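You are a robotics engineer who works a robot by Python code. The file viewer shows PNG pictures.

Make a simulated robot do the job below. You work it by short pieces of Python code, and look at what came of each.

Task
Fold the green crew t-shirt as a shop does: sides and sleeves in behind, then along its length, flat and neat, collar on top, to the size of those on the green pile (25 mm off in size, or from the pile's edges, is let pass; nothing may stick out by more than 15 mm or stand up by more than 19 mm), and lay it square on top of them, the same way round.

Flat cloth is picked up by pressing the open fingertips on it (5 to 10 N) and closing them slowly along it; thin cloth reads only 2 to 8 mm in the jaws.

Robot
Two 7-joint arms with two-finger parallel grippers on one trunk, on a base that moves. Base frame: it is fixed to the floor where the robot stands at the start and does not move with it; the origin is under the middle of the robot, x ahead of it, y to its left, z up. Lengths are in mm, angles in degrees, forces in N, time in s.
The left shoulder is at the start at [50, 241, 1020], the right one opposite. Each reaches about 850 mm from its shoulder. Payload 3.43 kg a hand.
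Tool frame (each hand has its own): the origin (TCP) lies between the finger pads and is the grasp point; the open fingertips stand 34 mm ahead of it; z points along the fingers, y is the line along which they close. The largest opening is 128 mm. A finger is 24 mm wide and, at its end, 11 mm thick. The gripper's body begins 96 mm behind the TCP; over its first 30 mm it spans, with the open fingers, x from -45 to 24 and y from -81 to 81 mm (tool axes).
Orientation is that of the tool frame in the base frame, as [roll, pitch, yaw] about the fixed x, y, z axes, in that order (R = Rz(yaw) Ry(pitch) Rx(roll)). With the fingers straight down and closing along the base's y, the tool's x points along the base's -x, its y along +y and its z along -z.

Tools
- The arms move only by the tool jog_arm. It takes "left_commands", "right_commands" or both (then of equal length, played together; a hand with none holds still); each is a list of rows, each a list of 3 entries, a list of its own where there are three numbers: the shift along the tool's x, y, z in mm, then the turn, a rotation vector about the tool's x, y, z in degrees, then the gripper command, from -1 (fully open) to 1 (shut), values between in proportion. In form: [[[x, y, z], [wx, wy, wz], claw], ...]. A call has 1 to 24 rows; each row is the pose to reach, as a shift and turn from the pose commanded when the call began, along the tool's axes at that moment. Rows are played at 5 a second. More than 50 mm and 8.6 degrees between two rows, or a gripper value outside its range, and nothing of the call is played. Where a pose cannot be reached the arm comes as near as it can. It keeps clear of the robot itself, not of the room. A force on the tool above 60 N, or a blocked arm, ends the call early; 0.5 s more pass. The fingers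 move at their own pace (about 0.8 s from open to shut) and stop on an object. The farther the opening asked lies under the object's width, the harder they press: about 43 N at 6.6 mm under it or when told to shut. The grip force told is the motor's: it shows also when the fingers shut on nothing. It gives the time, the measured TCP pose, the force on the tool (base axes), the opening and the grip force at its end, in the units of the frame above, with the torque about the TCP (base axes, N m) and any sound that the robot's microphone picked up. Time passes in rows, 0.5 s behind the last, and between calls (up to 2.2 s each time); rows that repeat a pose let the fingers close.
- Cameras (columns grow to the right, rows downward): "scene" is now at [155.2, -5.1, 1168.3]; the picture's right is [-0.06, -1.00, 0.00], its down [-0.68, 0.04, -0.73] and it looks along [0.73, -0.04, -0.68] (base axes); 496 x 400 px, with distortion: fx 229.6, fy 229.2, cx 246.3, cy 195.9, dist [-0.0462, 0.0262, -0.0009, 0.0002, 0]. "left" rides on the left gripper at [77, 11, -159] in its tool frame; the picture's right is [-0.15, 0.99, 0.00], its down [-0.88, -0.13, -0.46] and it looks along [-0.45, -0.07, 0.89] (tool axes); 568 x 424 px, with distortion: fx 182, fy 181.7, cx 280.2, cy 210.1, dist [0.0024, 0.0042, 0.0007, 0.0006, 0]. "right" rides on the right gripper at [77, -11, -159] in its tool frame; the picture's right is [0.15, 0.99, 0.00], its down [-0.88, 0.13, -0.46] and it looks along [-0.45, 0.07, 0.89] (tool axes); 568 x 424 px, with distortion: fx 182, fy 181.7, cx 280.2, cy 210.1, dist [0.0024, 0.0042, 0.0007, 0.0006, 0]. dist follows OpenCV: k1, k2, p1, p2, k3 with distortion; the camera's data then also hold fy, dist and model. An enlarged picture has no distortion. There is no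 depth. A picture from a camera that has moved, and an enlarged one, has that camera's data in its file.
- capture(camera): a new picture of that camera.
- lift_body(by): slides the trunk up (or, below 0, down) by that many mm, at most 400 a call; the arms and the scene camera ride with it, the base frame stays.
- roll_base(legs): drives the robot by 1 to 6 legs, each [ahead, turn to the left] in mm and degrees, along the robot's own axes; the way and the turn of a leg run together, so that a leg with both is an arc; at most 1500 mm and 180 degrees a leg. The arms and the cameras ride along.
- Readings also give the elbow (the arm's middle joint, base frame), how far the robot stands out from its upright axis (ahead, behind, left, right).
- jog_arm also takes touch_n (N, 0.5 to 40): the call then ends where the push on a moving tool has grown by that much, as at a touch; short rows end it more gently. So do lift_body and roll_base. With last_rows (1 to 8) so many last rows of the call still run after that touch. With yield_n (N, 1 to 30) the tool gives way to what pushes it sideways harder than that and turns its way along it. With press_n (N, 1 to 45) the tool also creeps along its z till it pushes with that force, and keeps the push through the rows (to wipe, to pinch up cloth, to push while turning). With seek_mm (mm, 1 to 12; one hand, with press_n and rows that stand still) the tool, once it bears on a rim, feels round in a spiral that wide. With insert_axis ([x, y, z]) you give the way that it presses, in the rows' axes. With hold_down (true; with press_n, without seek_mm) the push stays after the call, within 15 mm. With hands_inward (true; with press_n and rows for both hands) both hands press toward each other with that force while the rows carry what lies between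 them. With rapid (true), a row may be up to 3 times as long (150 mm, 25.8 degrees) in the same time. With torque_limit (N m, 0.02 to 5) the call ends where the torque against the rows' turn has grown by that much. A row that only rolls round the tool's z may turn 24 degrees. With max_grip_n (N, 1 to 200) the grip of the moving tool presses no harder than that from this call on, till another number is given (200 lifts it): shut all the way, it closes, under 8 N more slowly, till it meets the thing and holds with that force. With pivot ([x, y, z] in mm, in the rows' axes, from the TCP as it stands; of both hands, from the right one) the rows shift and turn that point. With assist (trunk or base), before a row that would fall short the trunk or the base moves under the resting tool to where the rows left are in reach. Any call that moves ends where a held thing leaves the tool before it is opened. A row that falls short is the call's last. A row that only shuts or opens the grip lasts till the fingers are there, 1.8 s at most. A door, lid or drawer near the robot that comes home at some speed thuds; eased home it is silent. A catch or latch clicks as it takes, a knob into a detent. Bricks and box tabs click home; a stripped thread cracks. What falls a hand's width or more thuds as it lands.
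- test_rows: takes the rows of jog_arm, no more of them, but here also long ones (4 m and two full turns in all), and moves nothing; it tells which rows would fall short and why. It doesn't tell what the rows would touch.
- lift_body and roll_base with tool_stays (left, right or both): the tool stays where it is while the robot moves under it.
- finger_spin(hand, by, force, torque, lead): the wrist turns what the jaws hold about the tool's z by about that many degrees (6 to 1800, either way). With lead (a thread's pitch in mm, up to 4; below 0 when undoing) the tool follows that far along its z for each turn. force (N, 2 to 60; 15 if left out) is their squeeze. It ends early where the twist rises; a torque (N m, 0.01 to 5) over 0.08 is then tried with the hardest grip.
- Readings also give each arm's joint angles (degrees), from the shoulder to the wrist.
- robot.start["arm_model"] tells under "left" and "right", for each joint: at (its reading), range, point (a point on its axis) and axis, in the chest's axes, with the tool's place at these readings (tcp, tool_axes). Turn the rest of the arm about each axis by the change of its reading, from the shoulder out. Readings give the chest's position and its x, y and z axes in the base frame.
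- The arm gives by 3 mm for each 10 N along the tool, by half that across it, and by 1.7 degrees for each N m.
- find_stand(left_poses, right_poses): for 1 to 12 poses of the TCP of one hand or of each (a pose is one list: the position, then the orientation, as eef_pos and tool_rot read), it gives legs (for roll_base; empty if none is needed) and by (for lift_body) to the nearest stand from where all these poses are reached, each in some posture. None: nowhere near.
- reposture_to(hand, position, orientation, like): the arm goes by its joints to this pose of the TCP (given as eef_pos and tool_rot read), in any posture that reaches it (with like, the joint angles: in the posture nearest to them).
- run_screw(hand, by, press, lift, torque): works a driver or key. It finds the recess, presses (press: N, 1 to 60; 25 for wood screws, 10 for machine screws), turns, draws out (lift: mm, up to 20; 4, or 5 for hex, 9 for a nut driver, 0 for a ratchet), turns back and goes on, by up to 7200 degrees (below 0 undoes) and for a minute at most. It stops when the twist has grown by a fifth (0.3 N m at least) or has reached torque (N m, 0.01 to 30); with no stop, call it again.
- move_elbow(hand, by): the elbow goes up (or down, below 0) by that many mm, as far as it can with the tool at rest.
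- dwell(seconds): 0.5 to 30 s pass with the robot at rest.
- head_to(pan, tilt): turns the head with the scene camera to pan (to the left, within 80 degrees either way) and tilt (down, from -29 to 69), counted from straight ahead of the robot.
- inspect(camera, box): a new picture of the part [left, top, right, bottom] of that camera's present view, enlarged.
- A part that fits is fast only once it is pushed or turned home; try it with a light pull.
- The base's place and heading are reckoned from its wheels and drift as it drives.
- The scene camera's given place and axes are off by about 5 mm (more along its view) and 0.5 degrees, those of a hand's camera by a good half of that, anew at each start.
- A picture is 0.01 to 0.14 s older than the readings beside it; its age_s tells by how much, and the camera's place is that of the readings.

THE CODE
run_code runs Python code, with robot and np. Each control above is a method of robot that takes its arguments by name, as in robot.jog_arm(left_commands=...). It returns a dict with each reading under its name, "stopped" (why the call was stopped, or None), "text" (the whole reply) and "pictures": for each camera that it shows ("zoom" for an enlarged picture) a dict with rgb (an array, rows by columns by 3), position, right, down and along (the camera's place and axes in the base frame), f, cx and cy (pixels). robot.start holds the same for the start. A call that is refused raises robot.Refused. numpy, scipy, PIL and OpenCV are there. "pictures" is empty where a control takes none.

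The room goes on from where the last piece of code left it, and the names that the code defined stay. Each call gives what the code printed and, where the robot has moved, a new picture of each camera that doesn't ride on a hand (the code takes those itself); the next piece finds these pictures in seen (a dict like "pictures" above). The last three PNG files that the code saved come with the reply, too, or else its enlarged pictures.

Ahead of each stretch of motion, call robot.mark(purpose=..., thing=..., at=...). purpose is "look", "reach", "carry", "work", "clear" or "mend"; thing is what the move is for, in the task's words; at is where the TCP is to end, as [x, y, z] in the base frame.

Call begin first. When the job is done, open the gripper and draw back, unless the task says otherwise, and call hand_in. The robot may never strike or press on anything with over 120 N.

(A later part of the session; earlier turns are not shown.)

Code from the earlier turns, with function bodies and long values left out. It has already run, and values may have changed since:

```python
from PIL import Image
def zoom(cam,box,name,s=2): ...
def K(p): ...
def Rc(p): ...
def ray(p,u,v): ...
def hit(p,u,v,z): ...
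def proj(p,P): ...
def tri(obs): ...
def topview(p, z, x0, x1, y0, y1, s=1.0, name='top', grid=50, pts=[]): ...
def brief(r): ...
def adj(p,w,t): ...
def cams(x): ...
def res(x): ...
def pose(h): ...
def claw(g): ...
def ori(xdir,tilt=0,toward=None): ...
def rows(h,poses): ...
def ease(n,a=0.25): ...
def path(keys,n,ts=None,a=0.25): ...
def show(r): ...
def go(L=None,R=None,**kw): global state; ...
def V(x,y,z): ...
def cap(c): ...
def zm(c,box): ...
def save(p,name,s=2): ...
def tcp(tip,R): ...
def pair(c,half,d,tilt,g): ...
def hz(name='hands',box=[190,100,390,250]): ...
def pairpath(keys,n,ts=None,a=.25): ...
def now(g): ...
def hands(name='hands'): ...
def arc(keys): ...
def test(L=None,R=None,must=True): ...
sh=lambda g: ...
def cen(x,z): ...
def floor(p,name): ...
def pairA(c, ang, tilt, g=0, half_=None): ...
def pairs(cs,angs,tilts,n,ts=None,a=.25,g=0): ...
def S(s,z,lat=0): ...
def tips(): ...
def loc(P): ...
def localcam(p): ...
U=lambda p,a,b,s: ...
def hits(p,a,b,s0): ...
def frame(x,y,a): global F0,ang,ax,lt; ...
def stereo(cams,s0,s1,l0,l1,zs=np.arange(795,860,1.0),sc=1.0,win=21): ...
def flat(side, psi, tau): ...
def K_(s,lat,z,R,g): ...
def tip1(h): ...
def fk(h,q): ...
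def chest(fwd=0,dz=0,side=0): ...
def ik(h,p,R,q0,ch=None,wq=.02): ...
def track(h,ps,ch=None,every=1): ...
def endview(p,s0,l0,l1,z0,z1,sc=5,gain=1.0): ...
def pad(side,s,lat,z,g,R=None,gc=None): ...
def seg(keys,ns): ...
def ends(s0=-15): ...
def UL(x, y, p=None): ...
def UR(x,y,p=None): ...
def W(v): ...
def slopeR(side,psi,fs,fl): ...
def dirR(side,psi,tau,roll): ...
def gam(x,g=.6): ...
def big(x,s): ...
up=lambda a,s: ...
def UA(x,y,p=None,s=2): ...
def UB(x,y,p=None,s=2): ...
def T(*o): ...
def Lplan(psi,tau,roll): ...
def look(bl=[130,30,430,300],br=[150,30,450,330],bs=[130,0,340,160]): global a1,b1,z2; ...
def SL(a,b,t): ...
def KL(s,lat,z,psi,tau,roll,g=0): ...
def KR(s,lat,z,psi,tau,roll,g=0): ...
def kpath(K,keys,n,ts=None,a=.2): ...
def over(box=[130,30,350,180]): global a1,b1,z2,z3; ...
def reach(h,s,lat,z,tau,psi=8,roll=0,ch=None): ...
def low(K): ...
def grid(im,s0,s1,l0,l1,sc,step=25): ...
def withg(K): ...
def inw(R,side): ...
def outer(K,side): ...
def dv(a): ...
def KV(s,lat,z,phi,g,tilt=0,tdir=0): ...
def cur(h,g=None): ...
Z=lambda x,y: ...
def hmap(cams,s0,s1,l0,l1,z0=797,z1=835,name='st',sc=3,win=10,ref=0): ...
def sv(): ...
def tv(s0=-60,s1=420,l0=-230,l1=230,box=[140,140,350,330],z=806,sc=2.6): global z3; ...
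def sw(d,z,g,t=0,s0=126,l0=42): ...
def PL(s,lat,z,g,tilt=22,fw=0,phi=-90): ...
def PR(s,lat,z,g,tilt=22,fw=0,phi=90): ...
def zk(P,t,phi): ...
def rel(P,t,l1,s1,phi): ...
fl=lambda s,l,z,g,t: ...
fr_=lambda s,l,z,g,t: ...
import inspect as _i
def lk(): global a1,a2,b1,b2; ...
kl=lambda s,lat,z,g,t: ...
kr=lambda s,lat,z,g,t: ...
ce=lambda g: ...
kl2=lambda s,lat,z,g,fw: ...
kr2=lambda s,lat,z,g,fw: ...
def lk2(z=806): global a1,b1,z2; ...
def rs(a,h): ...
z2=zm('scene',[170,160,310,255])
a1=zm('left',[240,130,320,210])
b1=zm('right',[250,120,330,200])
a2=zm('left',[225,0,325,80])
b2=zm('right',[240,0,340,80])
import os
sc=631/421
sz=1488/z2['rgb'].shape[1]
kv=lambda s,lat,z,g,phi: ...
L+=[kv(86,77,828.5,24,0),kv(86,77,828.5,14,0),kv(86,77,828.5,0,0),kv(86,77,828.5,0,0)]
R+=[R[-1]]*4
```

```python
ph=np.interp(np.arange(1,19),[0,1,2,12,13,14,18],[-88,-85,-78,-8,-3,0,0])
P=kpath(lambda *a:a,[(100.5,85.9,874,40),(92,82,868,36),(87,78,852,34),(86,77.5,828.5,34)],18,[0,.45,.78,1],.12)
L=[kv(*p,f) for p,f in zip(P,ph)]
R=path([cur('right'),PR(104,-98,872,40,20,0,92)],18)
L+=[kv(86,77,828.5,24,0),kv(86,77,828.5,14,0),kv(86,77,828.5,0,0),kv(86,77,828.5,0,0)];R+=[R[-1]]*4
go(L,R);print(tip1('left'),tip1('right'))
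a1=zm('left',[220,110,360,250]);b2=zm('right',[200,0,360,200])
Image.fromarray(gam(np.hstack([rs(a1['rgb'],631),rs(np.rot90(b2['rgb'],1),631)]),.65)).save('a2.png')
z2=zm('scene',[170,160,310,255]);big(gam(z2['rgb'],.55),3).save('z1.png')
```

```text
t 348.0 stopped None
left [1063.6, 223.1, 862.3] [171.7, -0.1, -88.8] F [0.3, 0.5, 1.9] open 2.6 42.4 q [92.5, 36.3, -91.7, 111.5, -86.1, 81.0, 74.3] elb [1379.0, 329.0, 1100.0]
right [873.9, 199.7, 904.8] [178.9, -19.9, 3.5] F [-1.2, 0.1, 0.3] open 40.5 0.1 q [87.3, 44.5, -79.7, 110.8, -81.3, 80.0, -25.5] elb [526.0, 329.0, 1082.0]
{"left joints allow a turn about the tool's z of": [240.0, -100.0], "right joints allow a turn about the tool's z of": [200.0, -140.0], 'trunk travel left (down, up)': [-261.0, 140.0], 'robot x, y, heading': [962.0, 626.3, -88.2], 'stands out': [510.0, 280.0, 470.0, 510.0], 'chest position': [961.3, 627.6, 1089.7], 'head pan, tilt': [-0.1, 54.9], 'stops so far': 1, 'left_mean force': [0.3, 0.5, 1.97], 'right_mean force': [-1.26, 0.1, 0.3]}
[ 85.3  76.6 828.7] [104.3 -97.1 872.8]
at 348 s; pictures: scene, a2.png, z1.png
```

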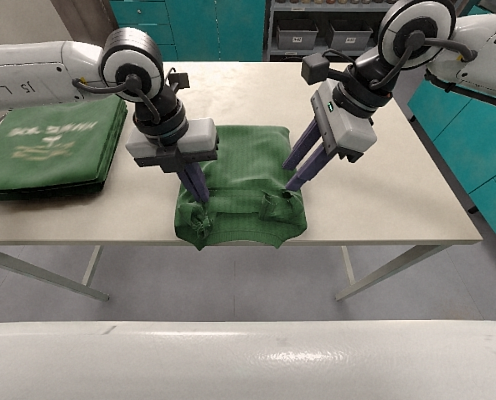

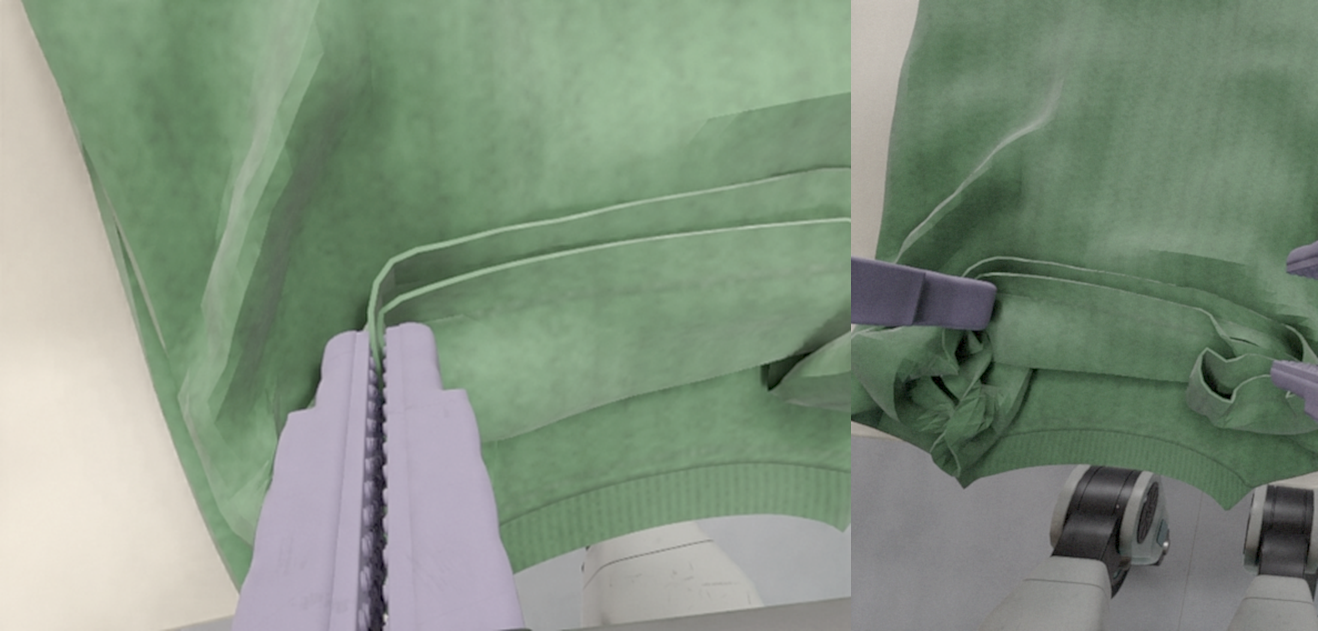

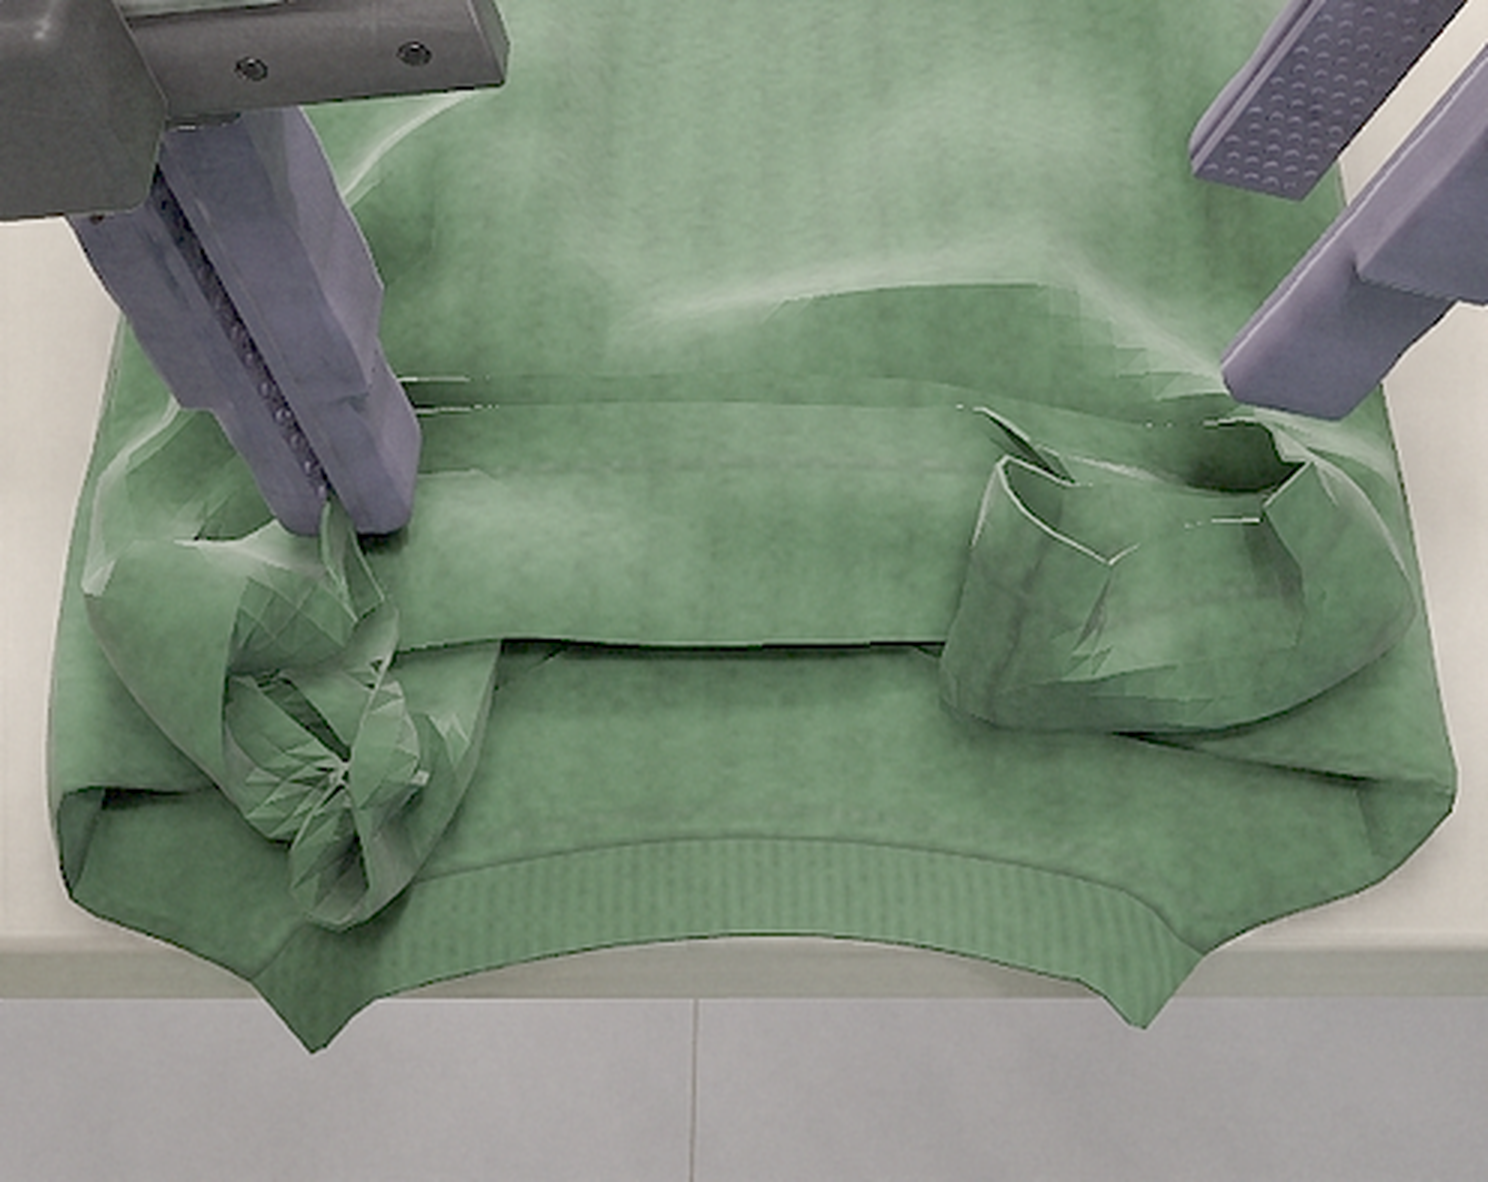

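```python
L=kpath(kv,[(85.3,76.6,828.7,0,0),(72,80,858,0,-25),(38,90,874,0,-65)],11,[0,.45,1],.15)
test(L)
robot.mark(purpose='mend',thing='hem of the green t-shirt',at=[float(x) for x in L[-1][0]])
go(L);print(tip1('left'))
def lk3(bs=[170,160,310,255]):
    global a1,b1,z2
    a1=zm('left',[150,0,400,260]);b1=zm('right',[150,0,400,260])
    Image.fromarray(gam(np.hstack([rs(a1['rgb'],800),rs(b1['rgb'],800)]),.65)).resize((1700,630),Image.LANCZOS).save('a2.png')
    z2=zm('scene',bs);big(gam(z2['rgb'],.55),3).save('z1.png')
lk3()
```

```text
every row is in reach
t 350.7 stopped None
left [1075.5, 270.5, 907.6] [176.3, -6.9, -153.2] F [-1.1, 0.8, 0.4] open 2.6 44.0 q [95.4, 40.5, -85.4, 121.3, -80.6, 87.1, 16.0] elb [1398.0, 344.0, 1114.0]
right [872.9, 199.7, 904.5] [178.9, -19.9, 3.5] F [-0.9, 0.6, 0.9] open 40.5 0.1 q [87.8, 44.8, -80.3, 110.8, -80.9, 79.7, -25.7] elb [525.0, 330.0, 1083.0]
{"left joints allow a turn about the tool's z of": [190.0, -160.0], 'trunk travel left (down, up)': [-261.0, 140.0], 'robot x, y, heading': [962.0, 626.3, -88.2], 'stands out': [490.0, 280.0, 490.0, 510.0], 'chest position': [961.4, 627.6, 1089.0], 'head pan, tilt': [-0.1, 54.9], 'stops so far': 1}
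[ 38.   90.  873.9]
at 351 s; pictures: scene, a2.png, z1.png
```

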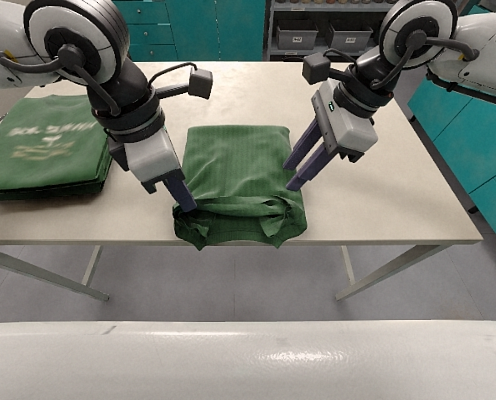

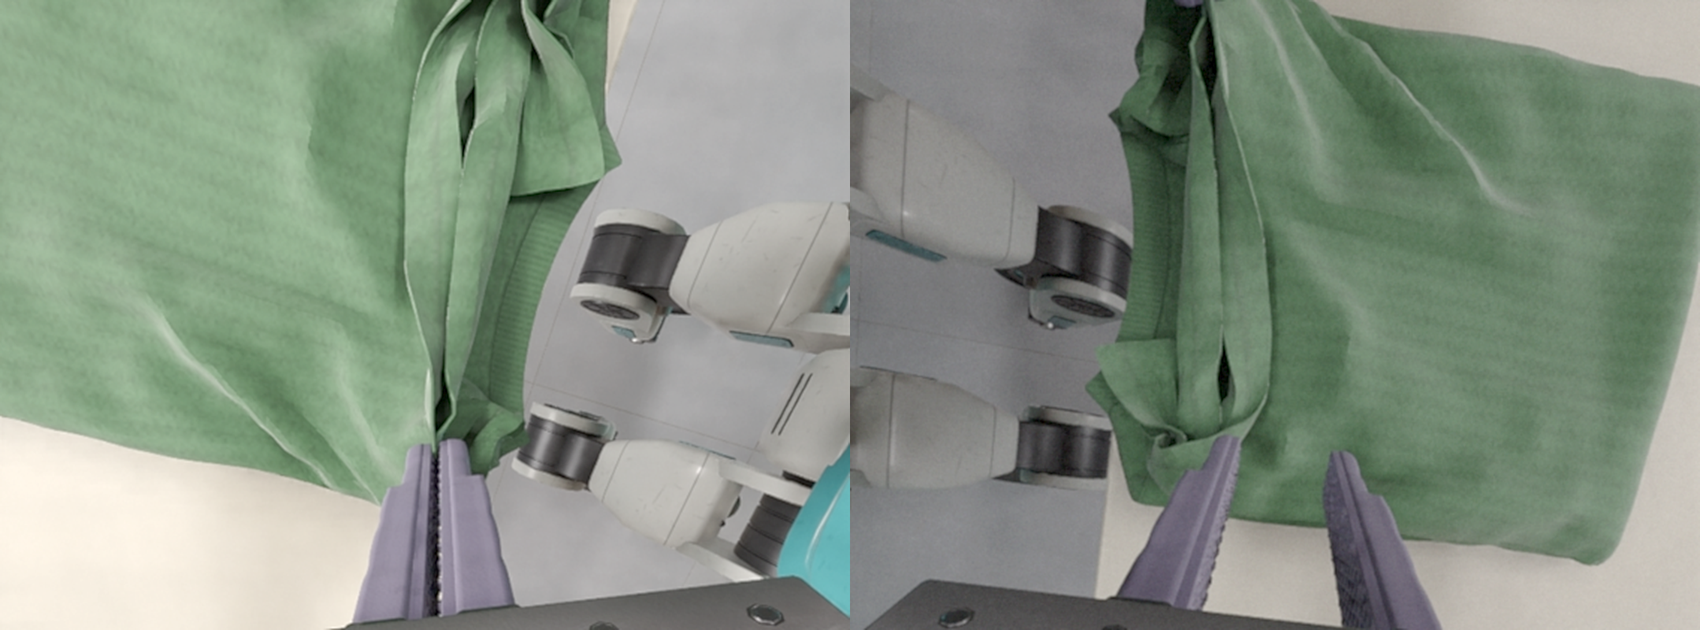

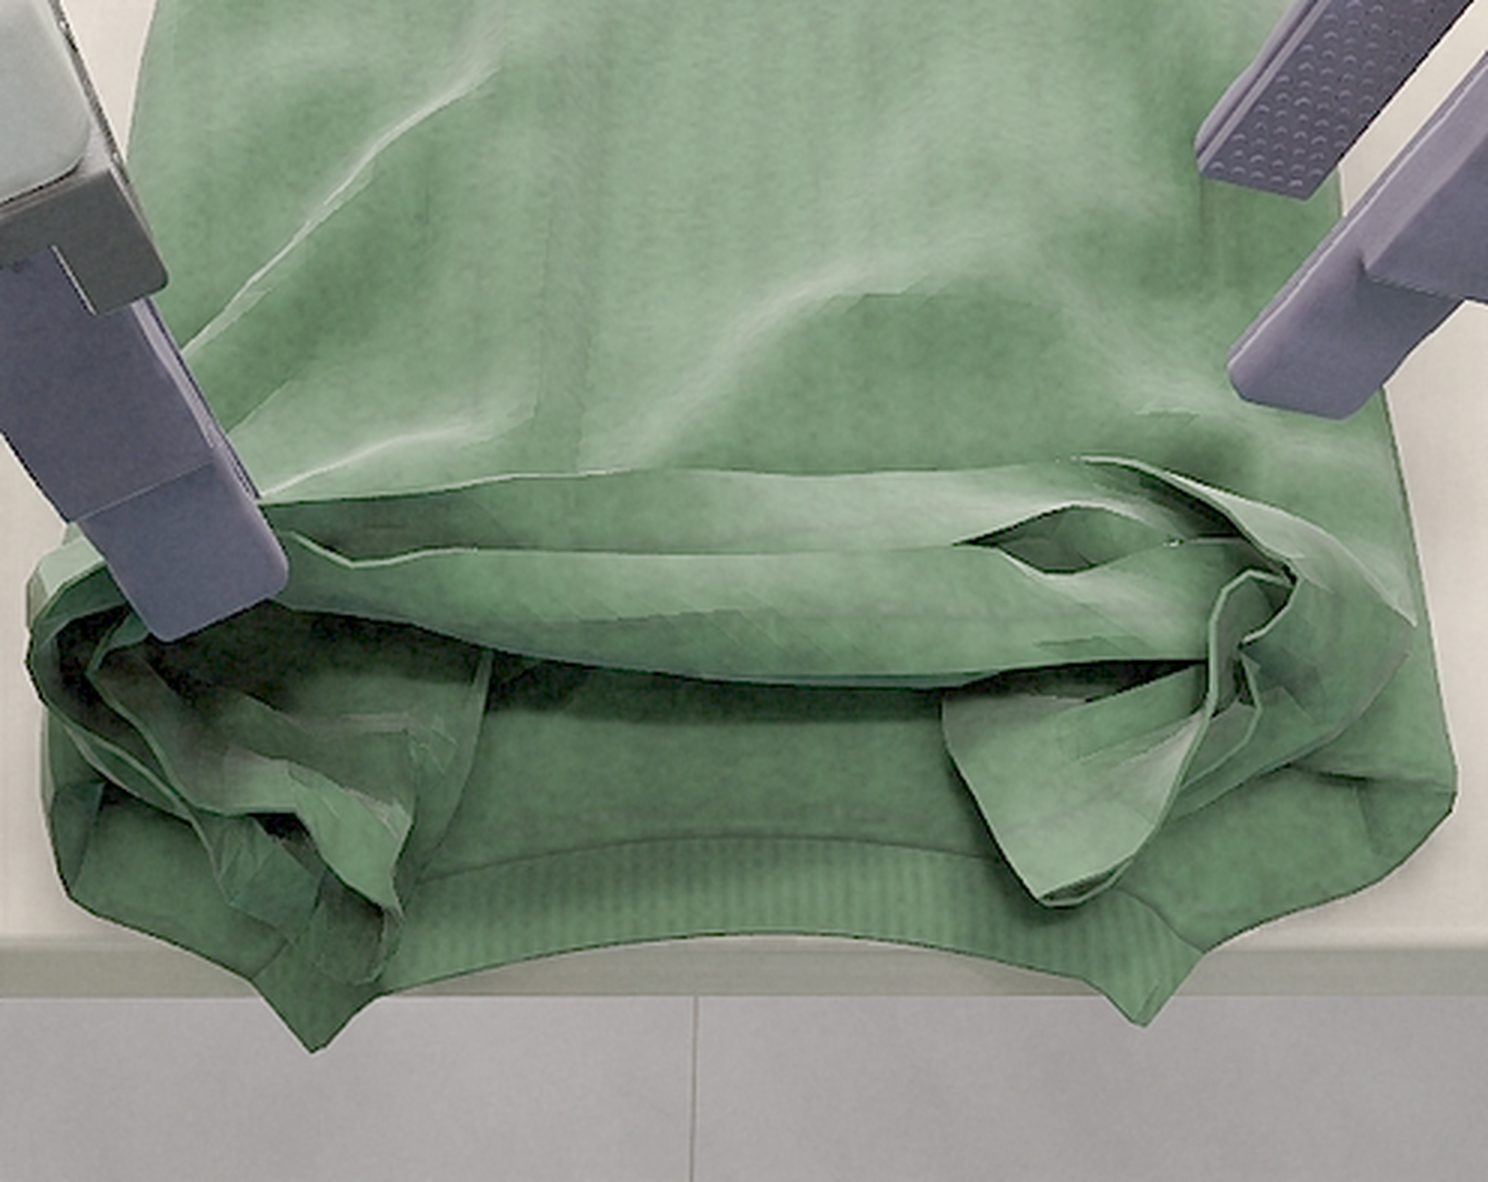

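```python
b1=zm('right',[220,90,320,180]);a2=zm('left',[240,0,340,70])
Image.fromarray(gam(np.hstack([rs(b1['rgb'],631),rs(a2['rgb'],631)]),.65)).save('a2.png')
zz=hmap([zm('right',[200,40,360,200]),zm('left',[200,0,380,130]),z2],0,150,-140,10,803,865,'hz',sc=5,win=7)
```

```text
at 351 s; pictures: a2.png, hz.png
```

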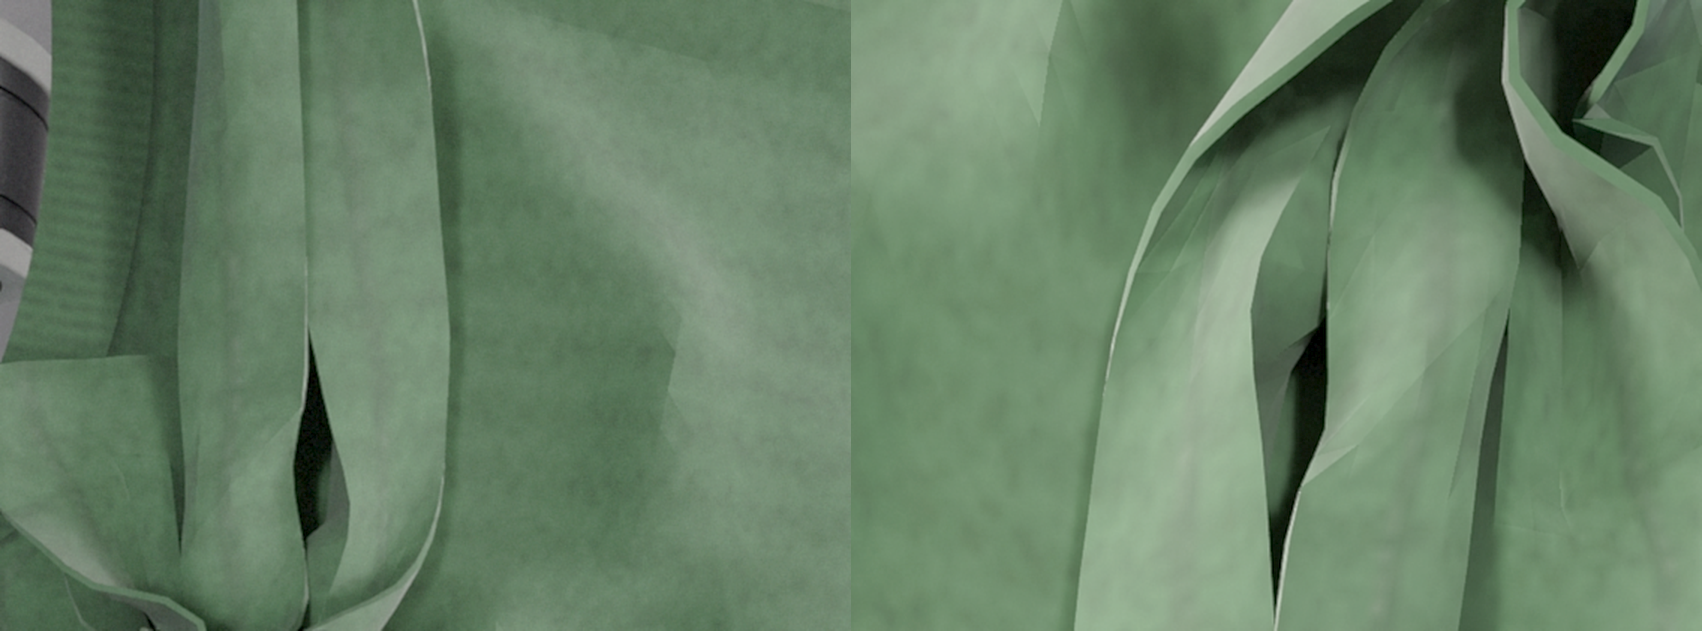

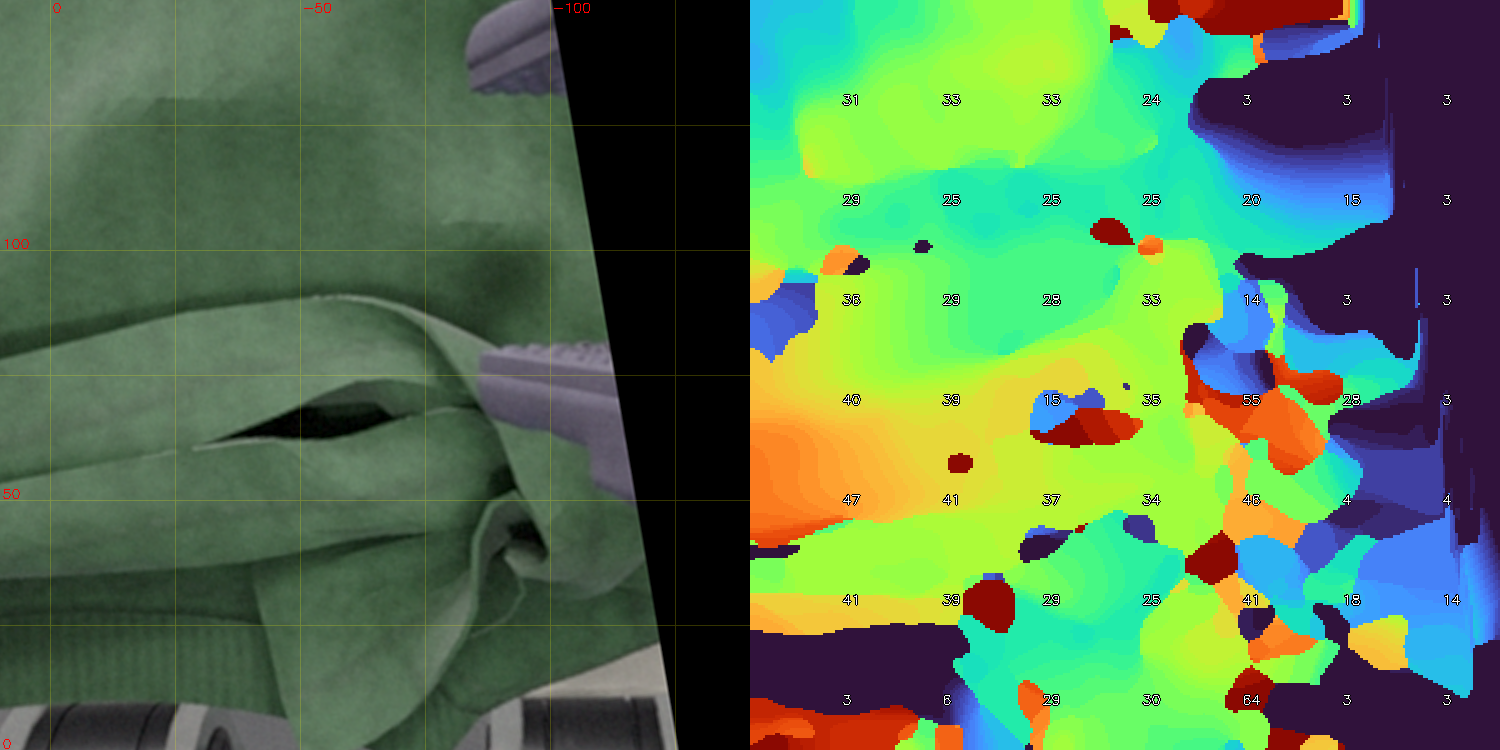

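```python
kw=lambda s,lat,z,g,phi,t=8:KV(s,lat,z,phi,g,t,90)
n=14
ph=np.interp(np.arange(1,n+1),[0,1,2,9,10,11,n],[92,89,83,40,35,32,32]);tl=np.interp(np.arange(1,n+1),[0,10,n],[20,10,10])
P=kpath(lambda *a:a,[(104.3,-97.1,872.8,40),(84,-89,868,34),(71,-84,856,32),(69,-83,830,32)],n,[0,.4,.72,1],.12)
R=[kw(*p,f,t) for p,f,t in zip(P,ph,tl)]
test(None,R)
R+=[kw(69,-83,830,g,32,10) for g in(23,14,0,0)]
robot.mark(purpose='mend',thing='hem of the green t-shirt',at=[float(x) for x in R[-1][0]])
go(None,R);print(tip1('right'))
lk3()
```

```text
every row is in reach
t 361.0 stopped None
left [1075.2, 270.4, 907.8] [176.3, -6.9, -153.1] F [-1.7, 0.8, 0.2] open 2.6 43.3 q [95.3, 40.4, -85.5, 121.3, -80.8, 87.0, 16.2] elb [1398.0, 344.0, 1114.0]
right [893.5, 235.3, 863.2] [-171.6, -5.5, -56.9] F [-1.4, 1.1, 1.2] open 3.2 10.2 q [90.2, 36.9, -89.1, 115.5, -87.7, 81.0, 46.7] elb [560.0, 305.0, 1091.0]
{"right joints allow a turn about the tool's z of": [120.0, -210.0], 'trunk travel left (down, up)': [-261.0, 140.0], 'robot x, y, heading': [962.0, 626.3, -88.2], 'stands out': [470.0, 280.0, 490.0, 470.0], 'chest position': [961.3, 627.6, 1089.7], 'head pan, tilt': [-0.1, 54.9], 'stops so far': 1, 'left_mean force': [-1.63, 0.68, 0.22], 'right_mean force': [-1.49, 1.06, 1.19]}
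[ 69.1 -82.3 829.7]
at 361 s; pictures: scene, a2.png, z1.png
```

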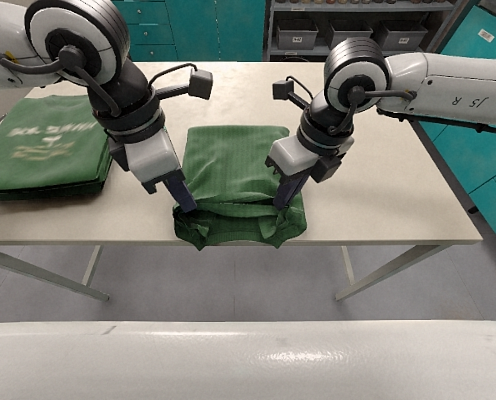

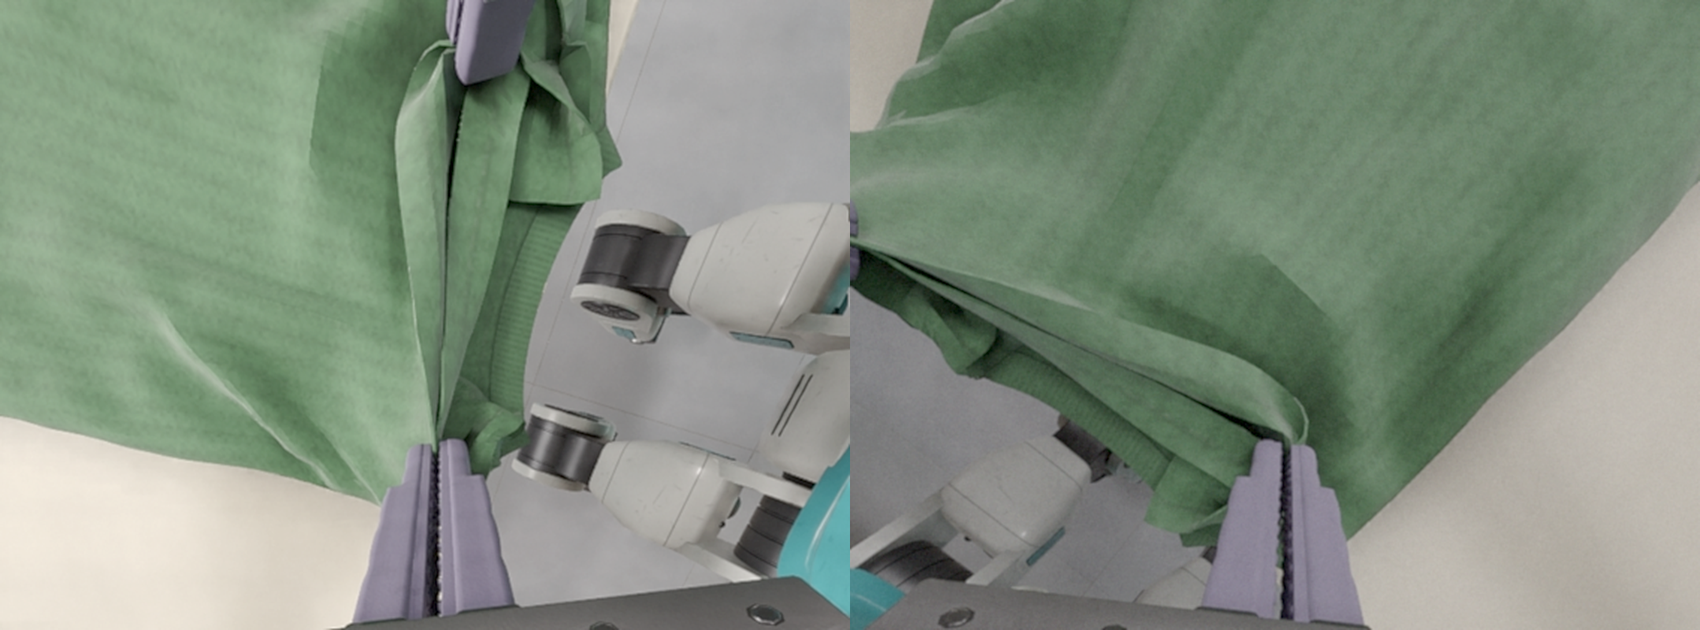

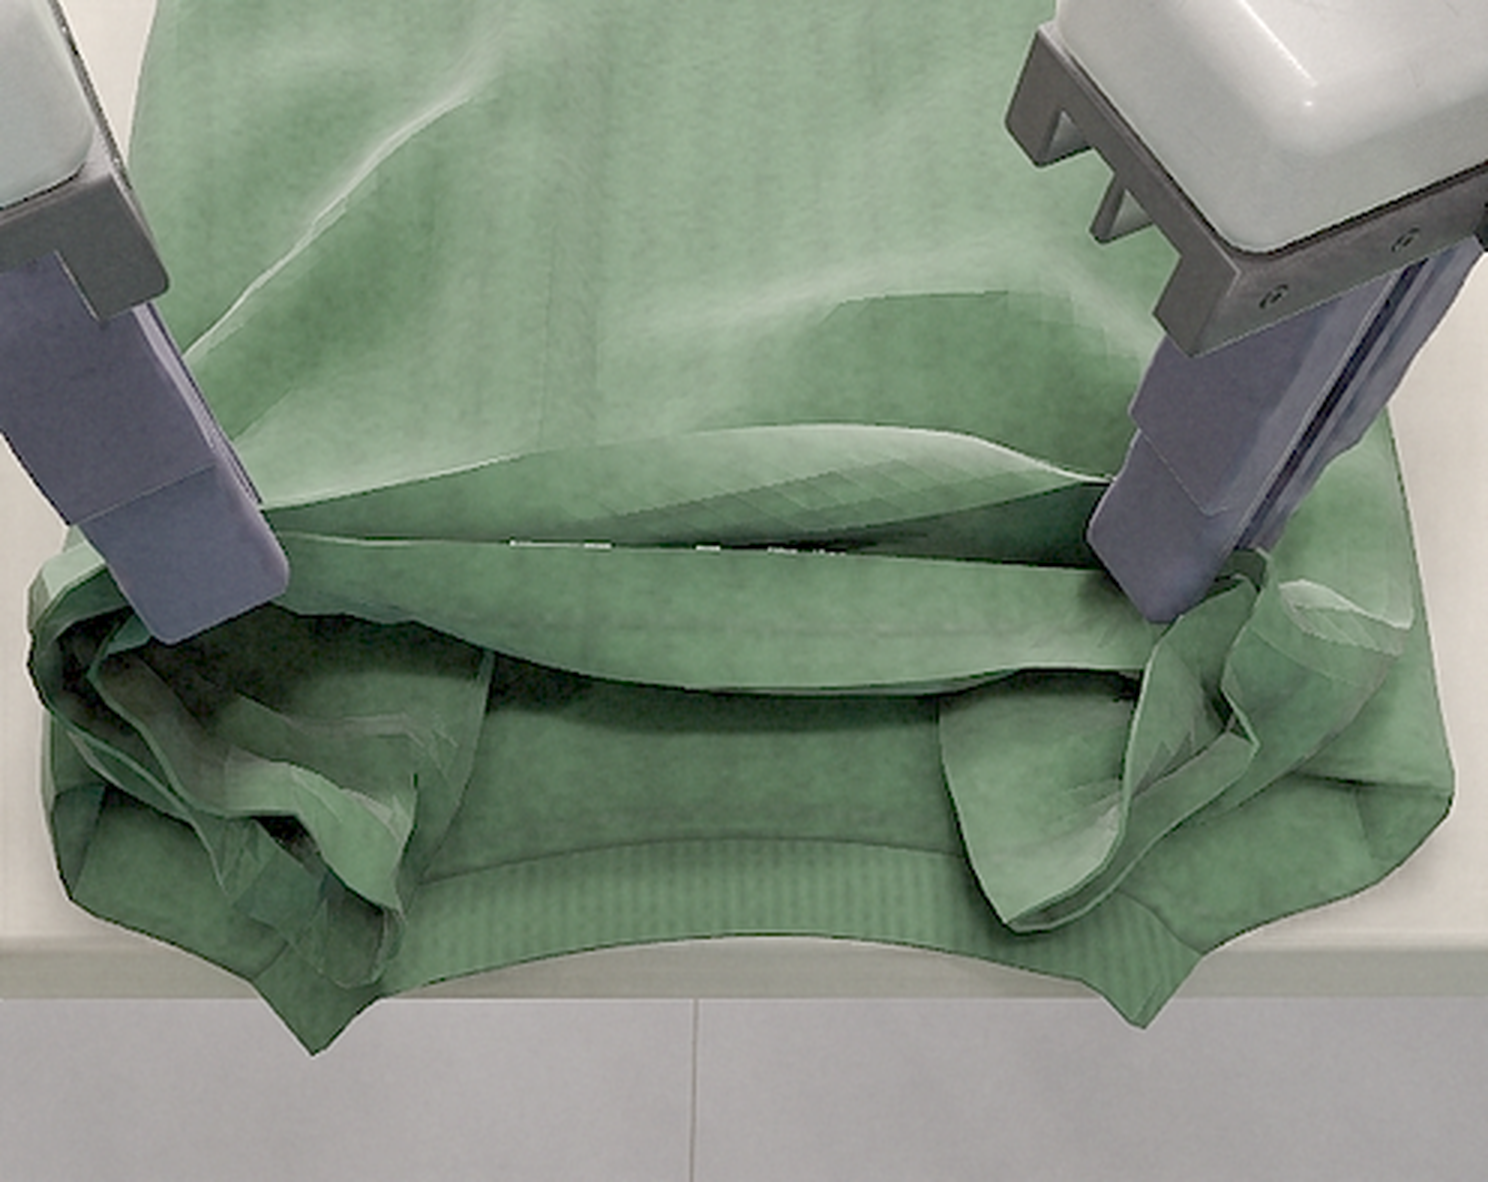

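```python
R=kpath(kw,[(69.1,-82.3,829.7,0,32,10),(52,-87,862,0,52,9),(22,-95,862,0,75,8),(1,-99,840,0,91,8)],13,[0,.35,.68,1],.15)
L=kpath(kv,[(38,90,873.9,0,-65),(34,91,873,0,-70),(16,94,862,0,-80),(-1,97,840,0,-88)],13,[0,.35,.68,1],.15)
test(L,R)
robot.mark(purpose='mend',thing='hem of the green t-shirt',at=[float(x) for x in L[-1][0]])
go(L,R);print(tip1('left'),tip1('right'))
a1=zm('left',[40,0,350,270]);b1=zm('right',[220,0,530,270])
Image.fromarray(gam(np.hstack([rs(a1['rgb'],800),rs(b1['rgb'],800)]),.65)).resize((1700,630),Image.LANCZOS).save('a2.png')
z2=zm('scene',[160,110,320,270]);big(gam(z2['rgb'],.55),3).save('z1.png')
```

```text
every row is in reach
t 364.1 stopped None
left [1081.7, 310.0, 873.9] [179.8, -8.3, -176.5] F [-2.5, 0.9, 1.9] open 2.6 42.6 q [91.7, 44.2, -87.9, 131.3, -86.6, 83.3, -1.2] elb [1413.1, 356.0, 1098.0]
right [876.8, 303.3, 873.9] [-179.8, -8.4, 2.3] F [0.1, -0.2, 1.1] open 3.1 9.6 q [90.6, 40.8, -86.9, 129.8, -87.0, 84.0, -1.4] elb [543.0, 316.0, 1094.0]
{"left joints allow a turn about the tool's z of": [170.0, -170.0], "right joints allow a turn about the tool's z of": [170.0, -170.0], 'trunk travel left (down, up)': [-261.0, 140.0], 'robot x, y, heading': [962.0, 626.3, -88.2], 'stands out': [390.0, 280.0, 500.0, 490.0], 'chest position': [961.3, 627.6, 1090.2], 'head pan, tilt': [-0.1, 54.9], 'stops so far': 1}
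[ -1.1  96.8 840.3] [  0.3 -98.3 840.3]
at 364 s; pictures: scene, a2.png, z1.png
```

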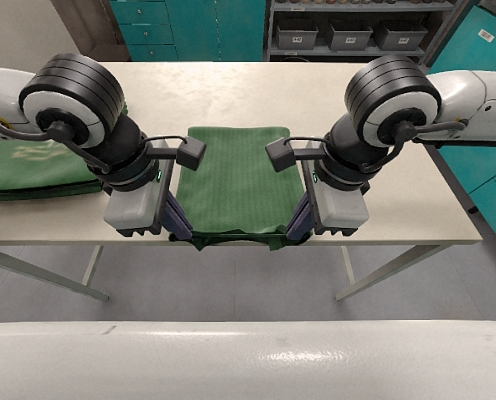

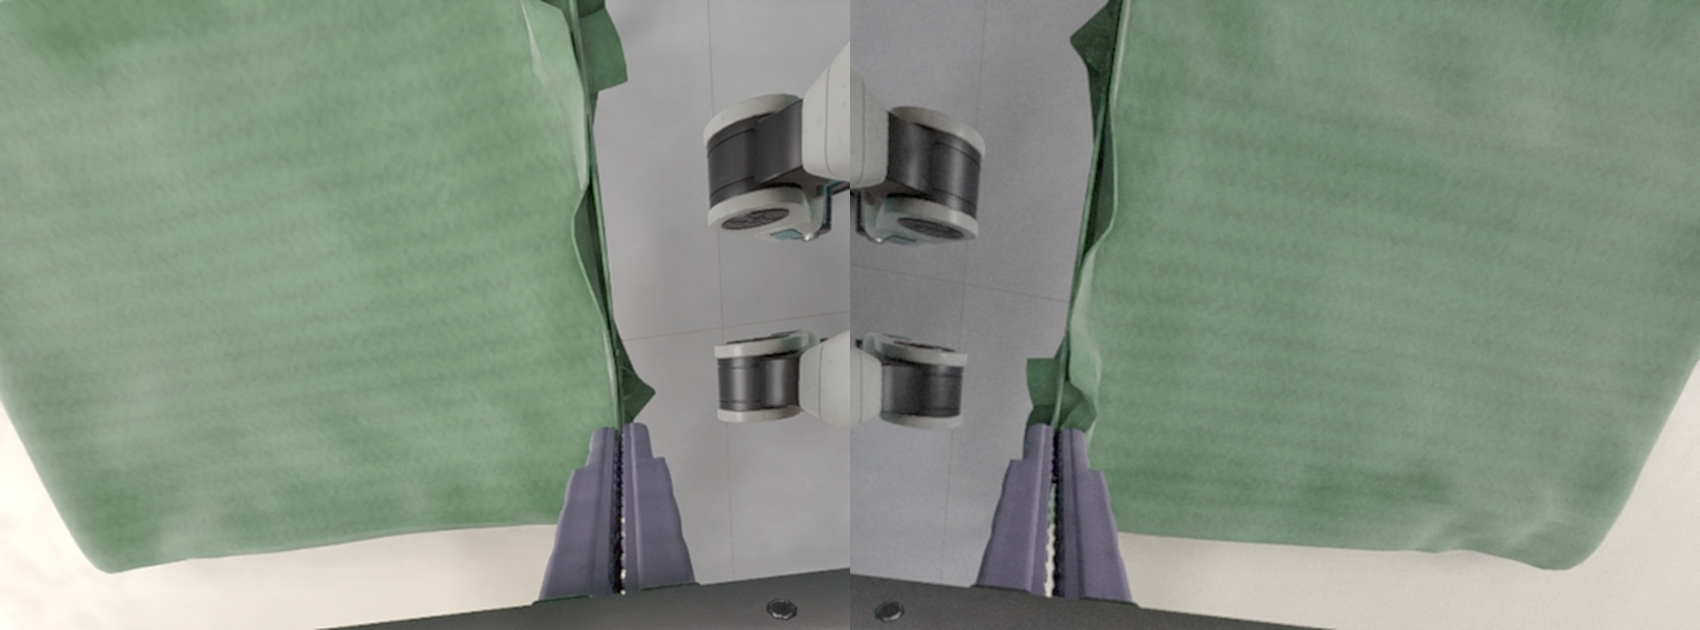

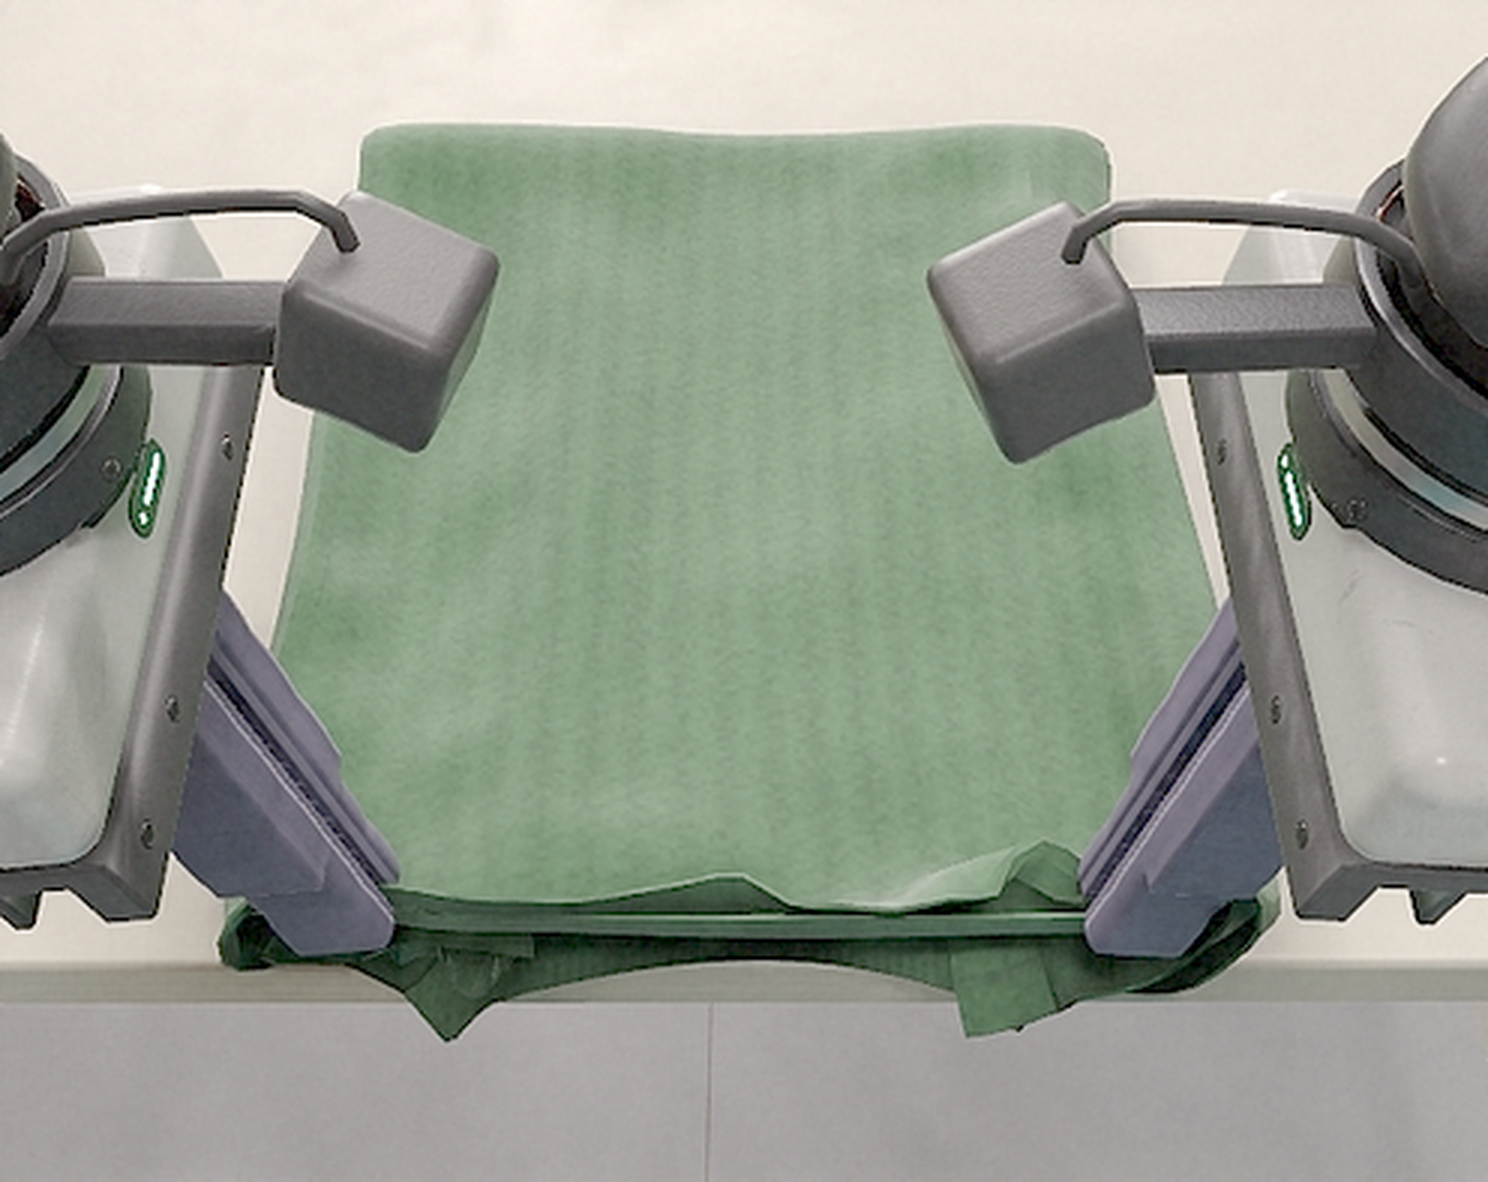

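```python
def mk(f,sgn):
    return seg([f(-1,97*sgn,840,0,0),f(-5,95*sgn,827,0,0),f(-9,95*sgn,825,20,0)],[3,2])+kpath(f,[(-9,95*sgn,825,20,0),(-28,95*sgn,826,22,0),(-30,95*sgn,850,30,0),(40,95*sgn,885,40,3),(150,97*sgn,890,46,8)],15,[0,.22,.42,.68,1],.15)
L=mk(kl2,1);R=mk(kr2,-1)
test(L,R)
robot.mark(purpose='clear',thing='hem of the green t-shirt',at=[float(x) for x in L[-1][0]])
go(L,R);print(tip1('left'),tip1('right'))
a1=zm('left',[120,0,450,260]);b1=zm('right',[120,0,450,260])
ims=[grid(topview(localcam(p),818,-60,380,-190,190,2.2,None,0),-60,380,-190,190,2.2) for p in(a1,b1)]
Image.fromarray(np.hstack(ims)).save('top.png')
zz=hmap([a1,b1],-40,350,-150,160,800,860,'hz',sc=2.6,win=8)
z2=zm('scene',[160,150,320,270]);big(gam(z2['rgb'],.55),3).save('z1.png')
```

```text
every row is in reach
t 368.8 stopped None
left [1084.8, 162.9, 922.8] [-172.2, -7.9, -178.2] F [-2.2, 2.6, 0.2] open 46.6 0.0 q [95.4, 36.7, -84.9, 104.7, -88.0, 86.7, -21.1] elb [1381.0, 332.0, 1116.0]
right [881.5, 158.3, 923.4] [171.8, -7.3, 4.5] F [-0.1, 0.4, 0.6] open 45.1 0.1 q [94.9, 34.3, -84.2, 104.2, -88.8, 87.5, -21.9] elb [572.0, 299.0, 1115.0]
{"left joints allow a turn about the tool's z of": [150.0, -190.0], "right joints allow a turn about the tool's z of": [190.0, -150.0], 'trunk travel left (down, up)': [-261.0, 140.0], 'robot x, y, heading': [962.0, 626.3, -88.2], 'stands out': [520.0, 280.0, 470.0, 460.0], 'chest position': [961.3, 627.6, 1089.9], 'head pan, tilt': [-0.1, 54.9], 'stops so far': 1}
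[150.6  96.7 889.4] [150.2 -97.6 890. ]
at 369 s; pictures: scene, top.png, hz.png, z1.png
```

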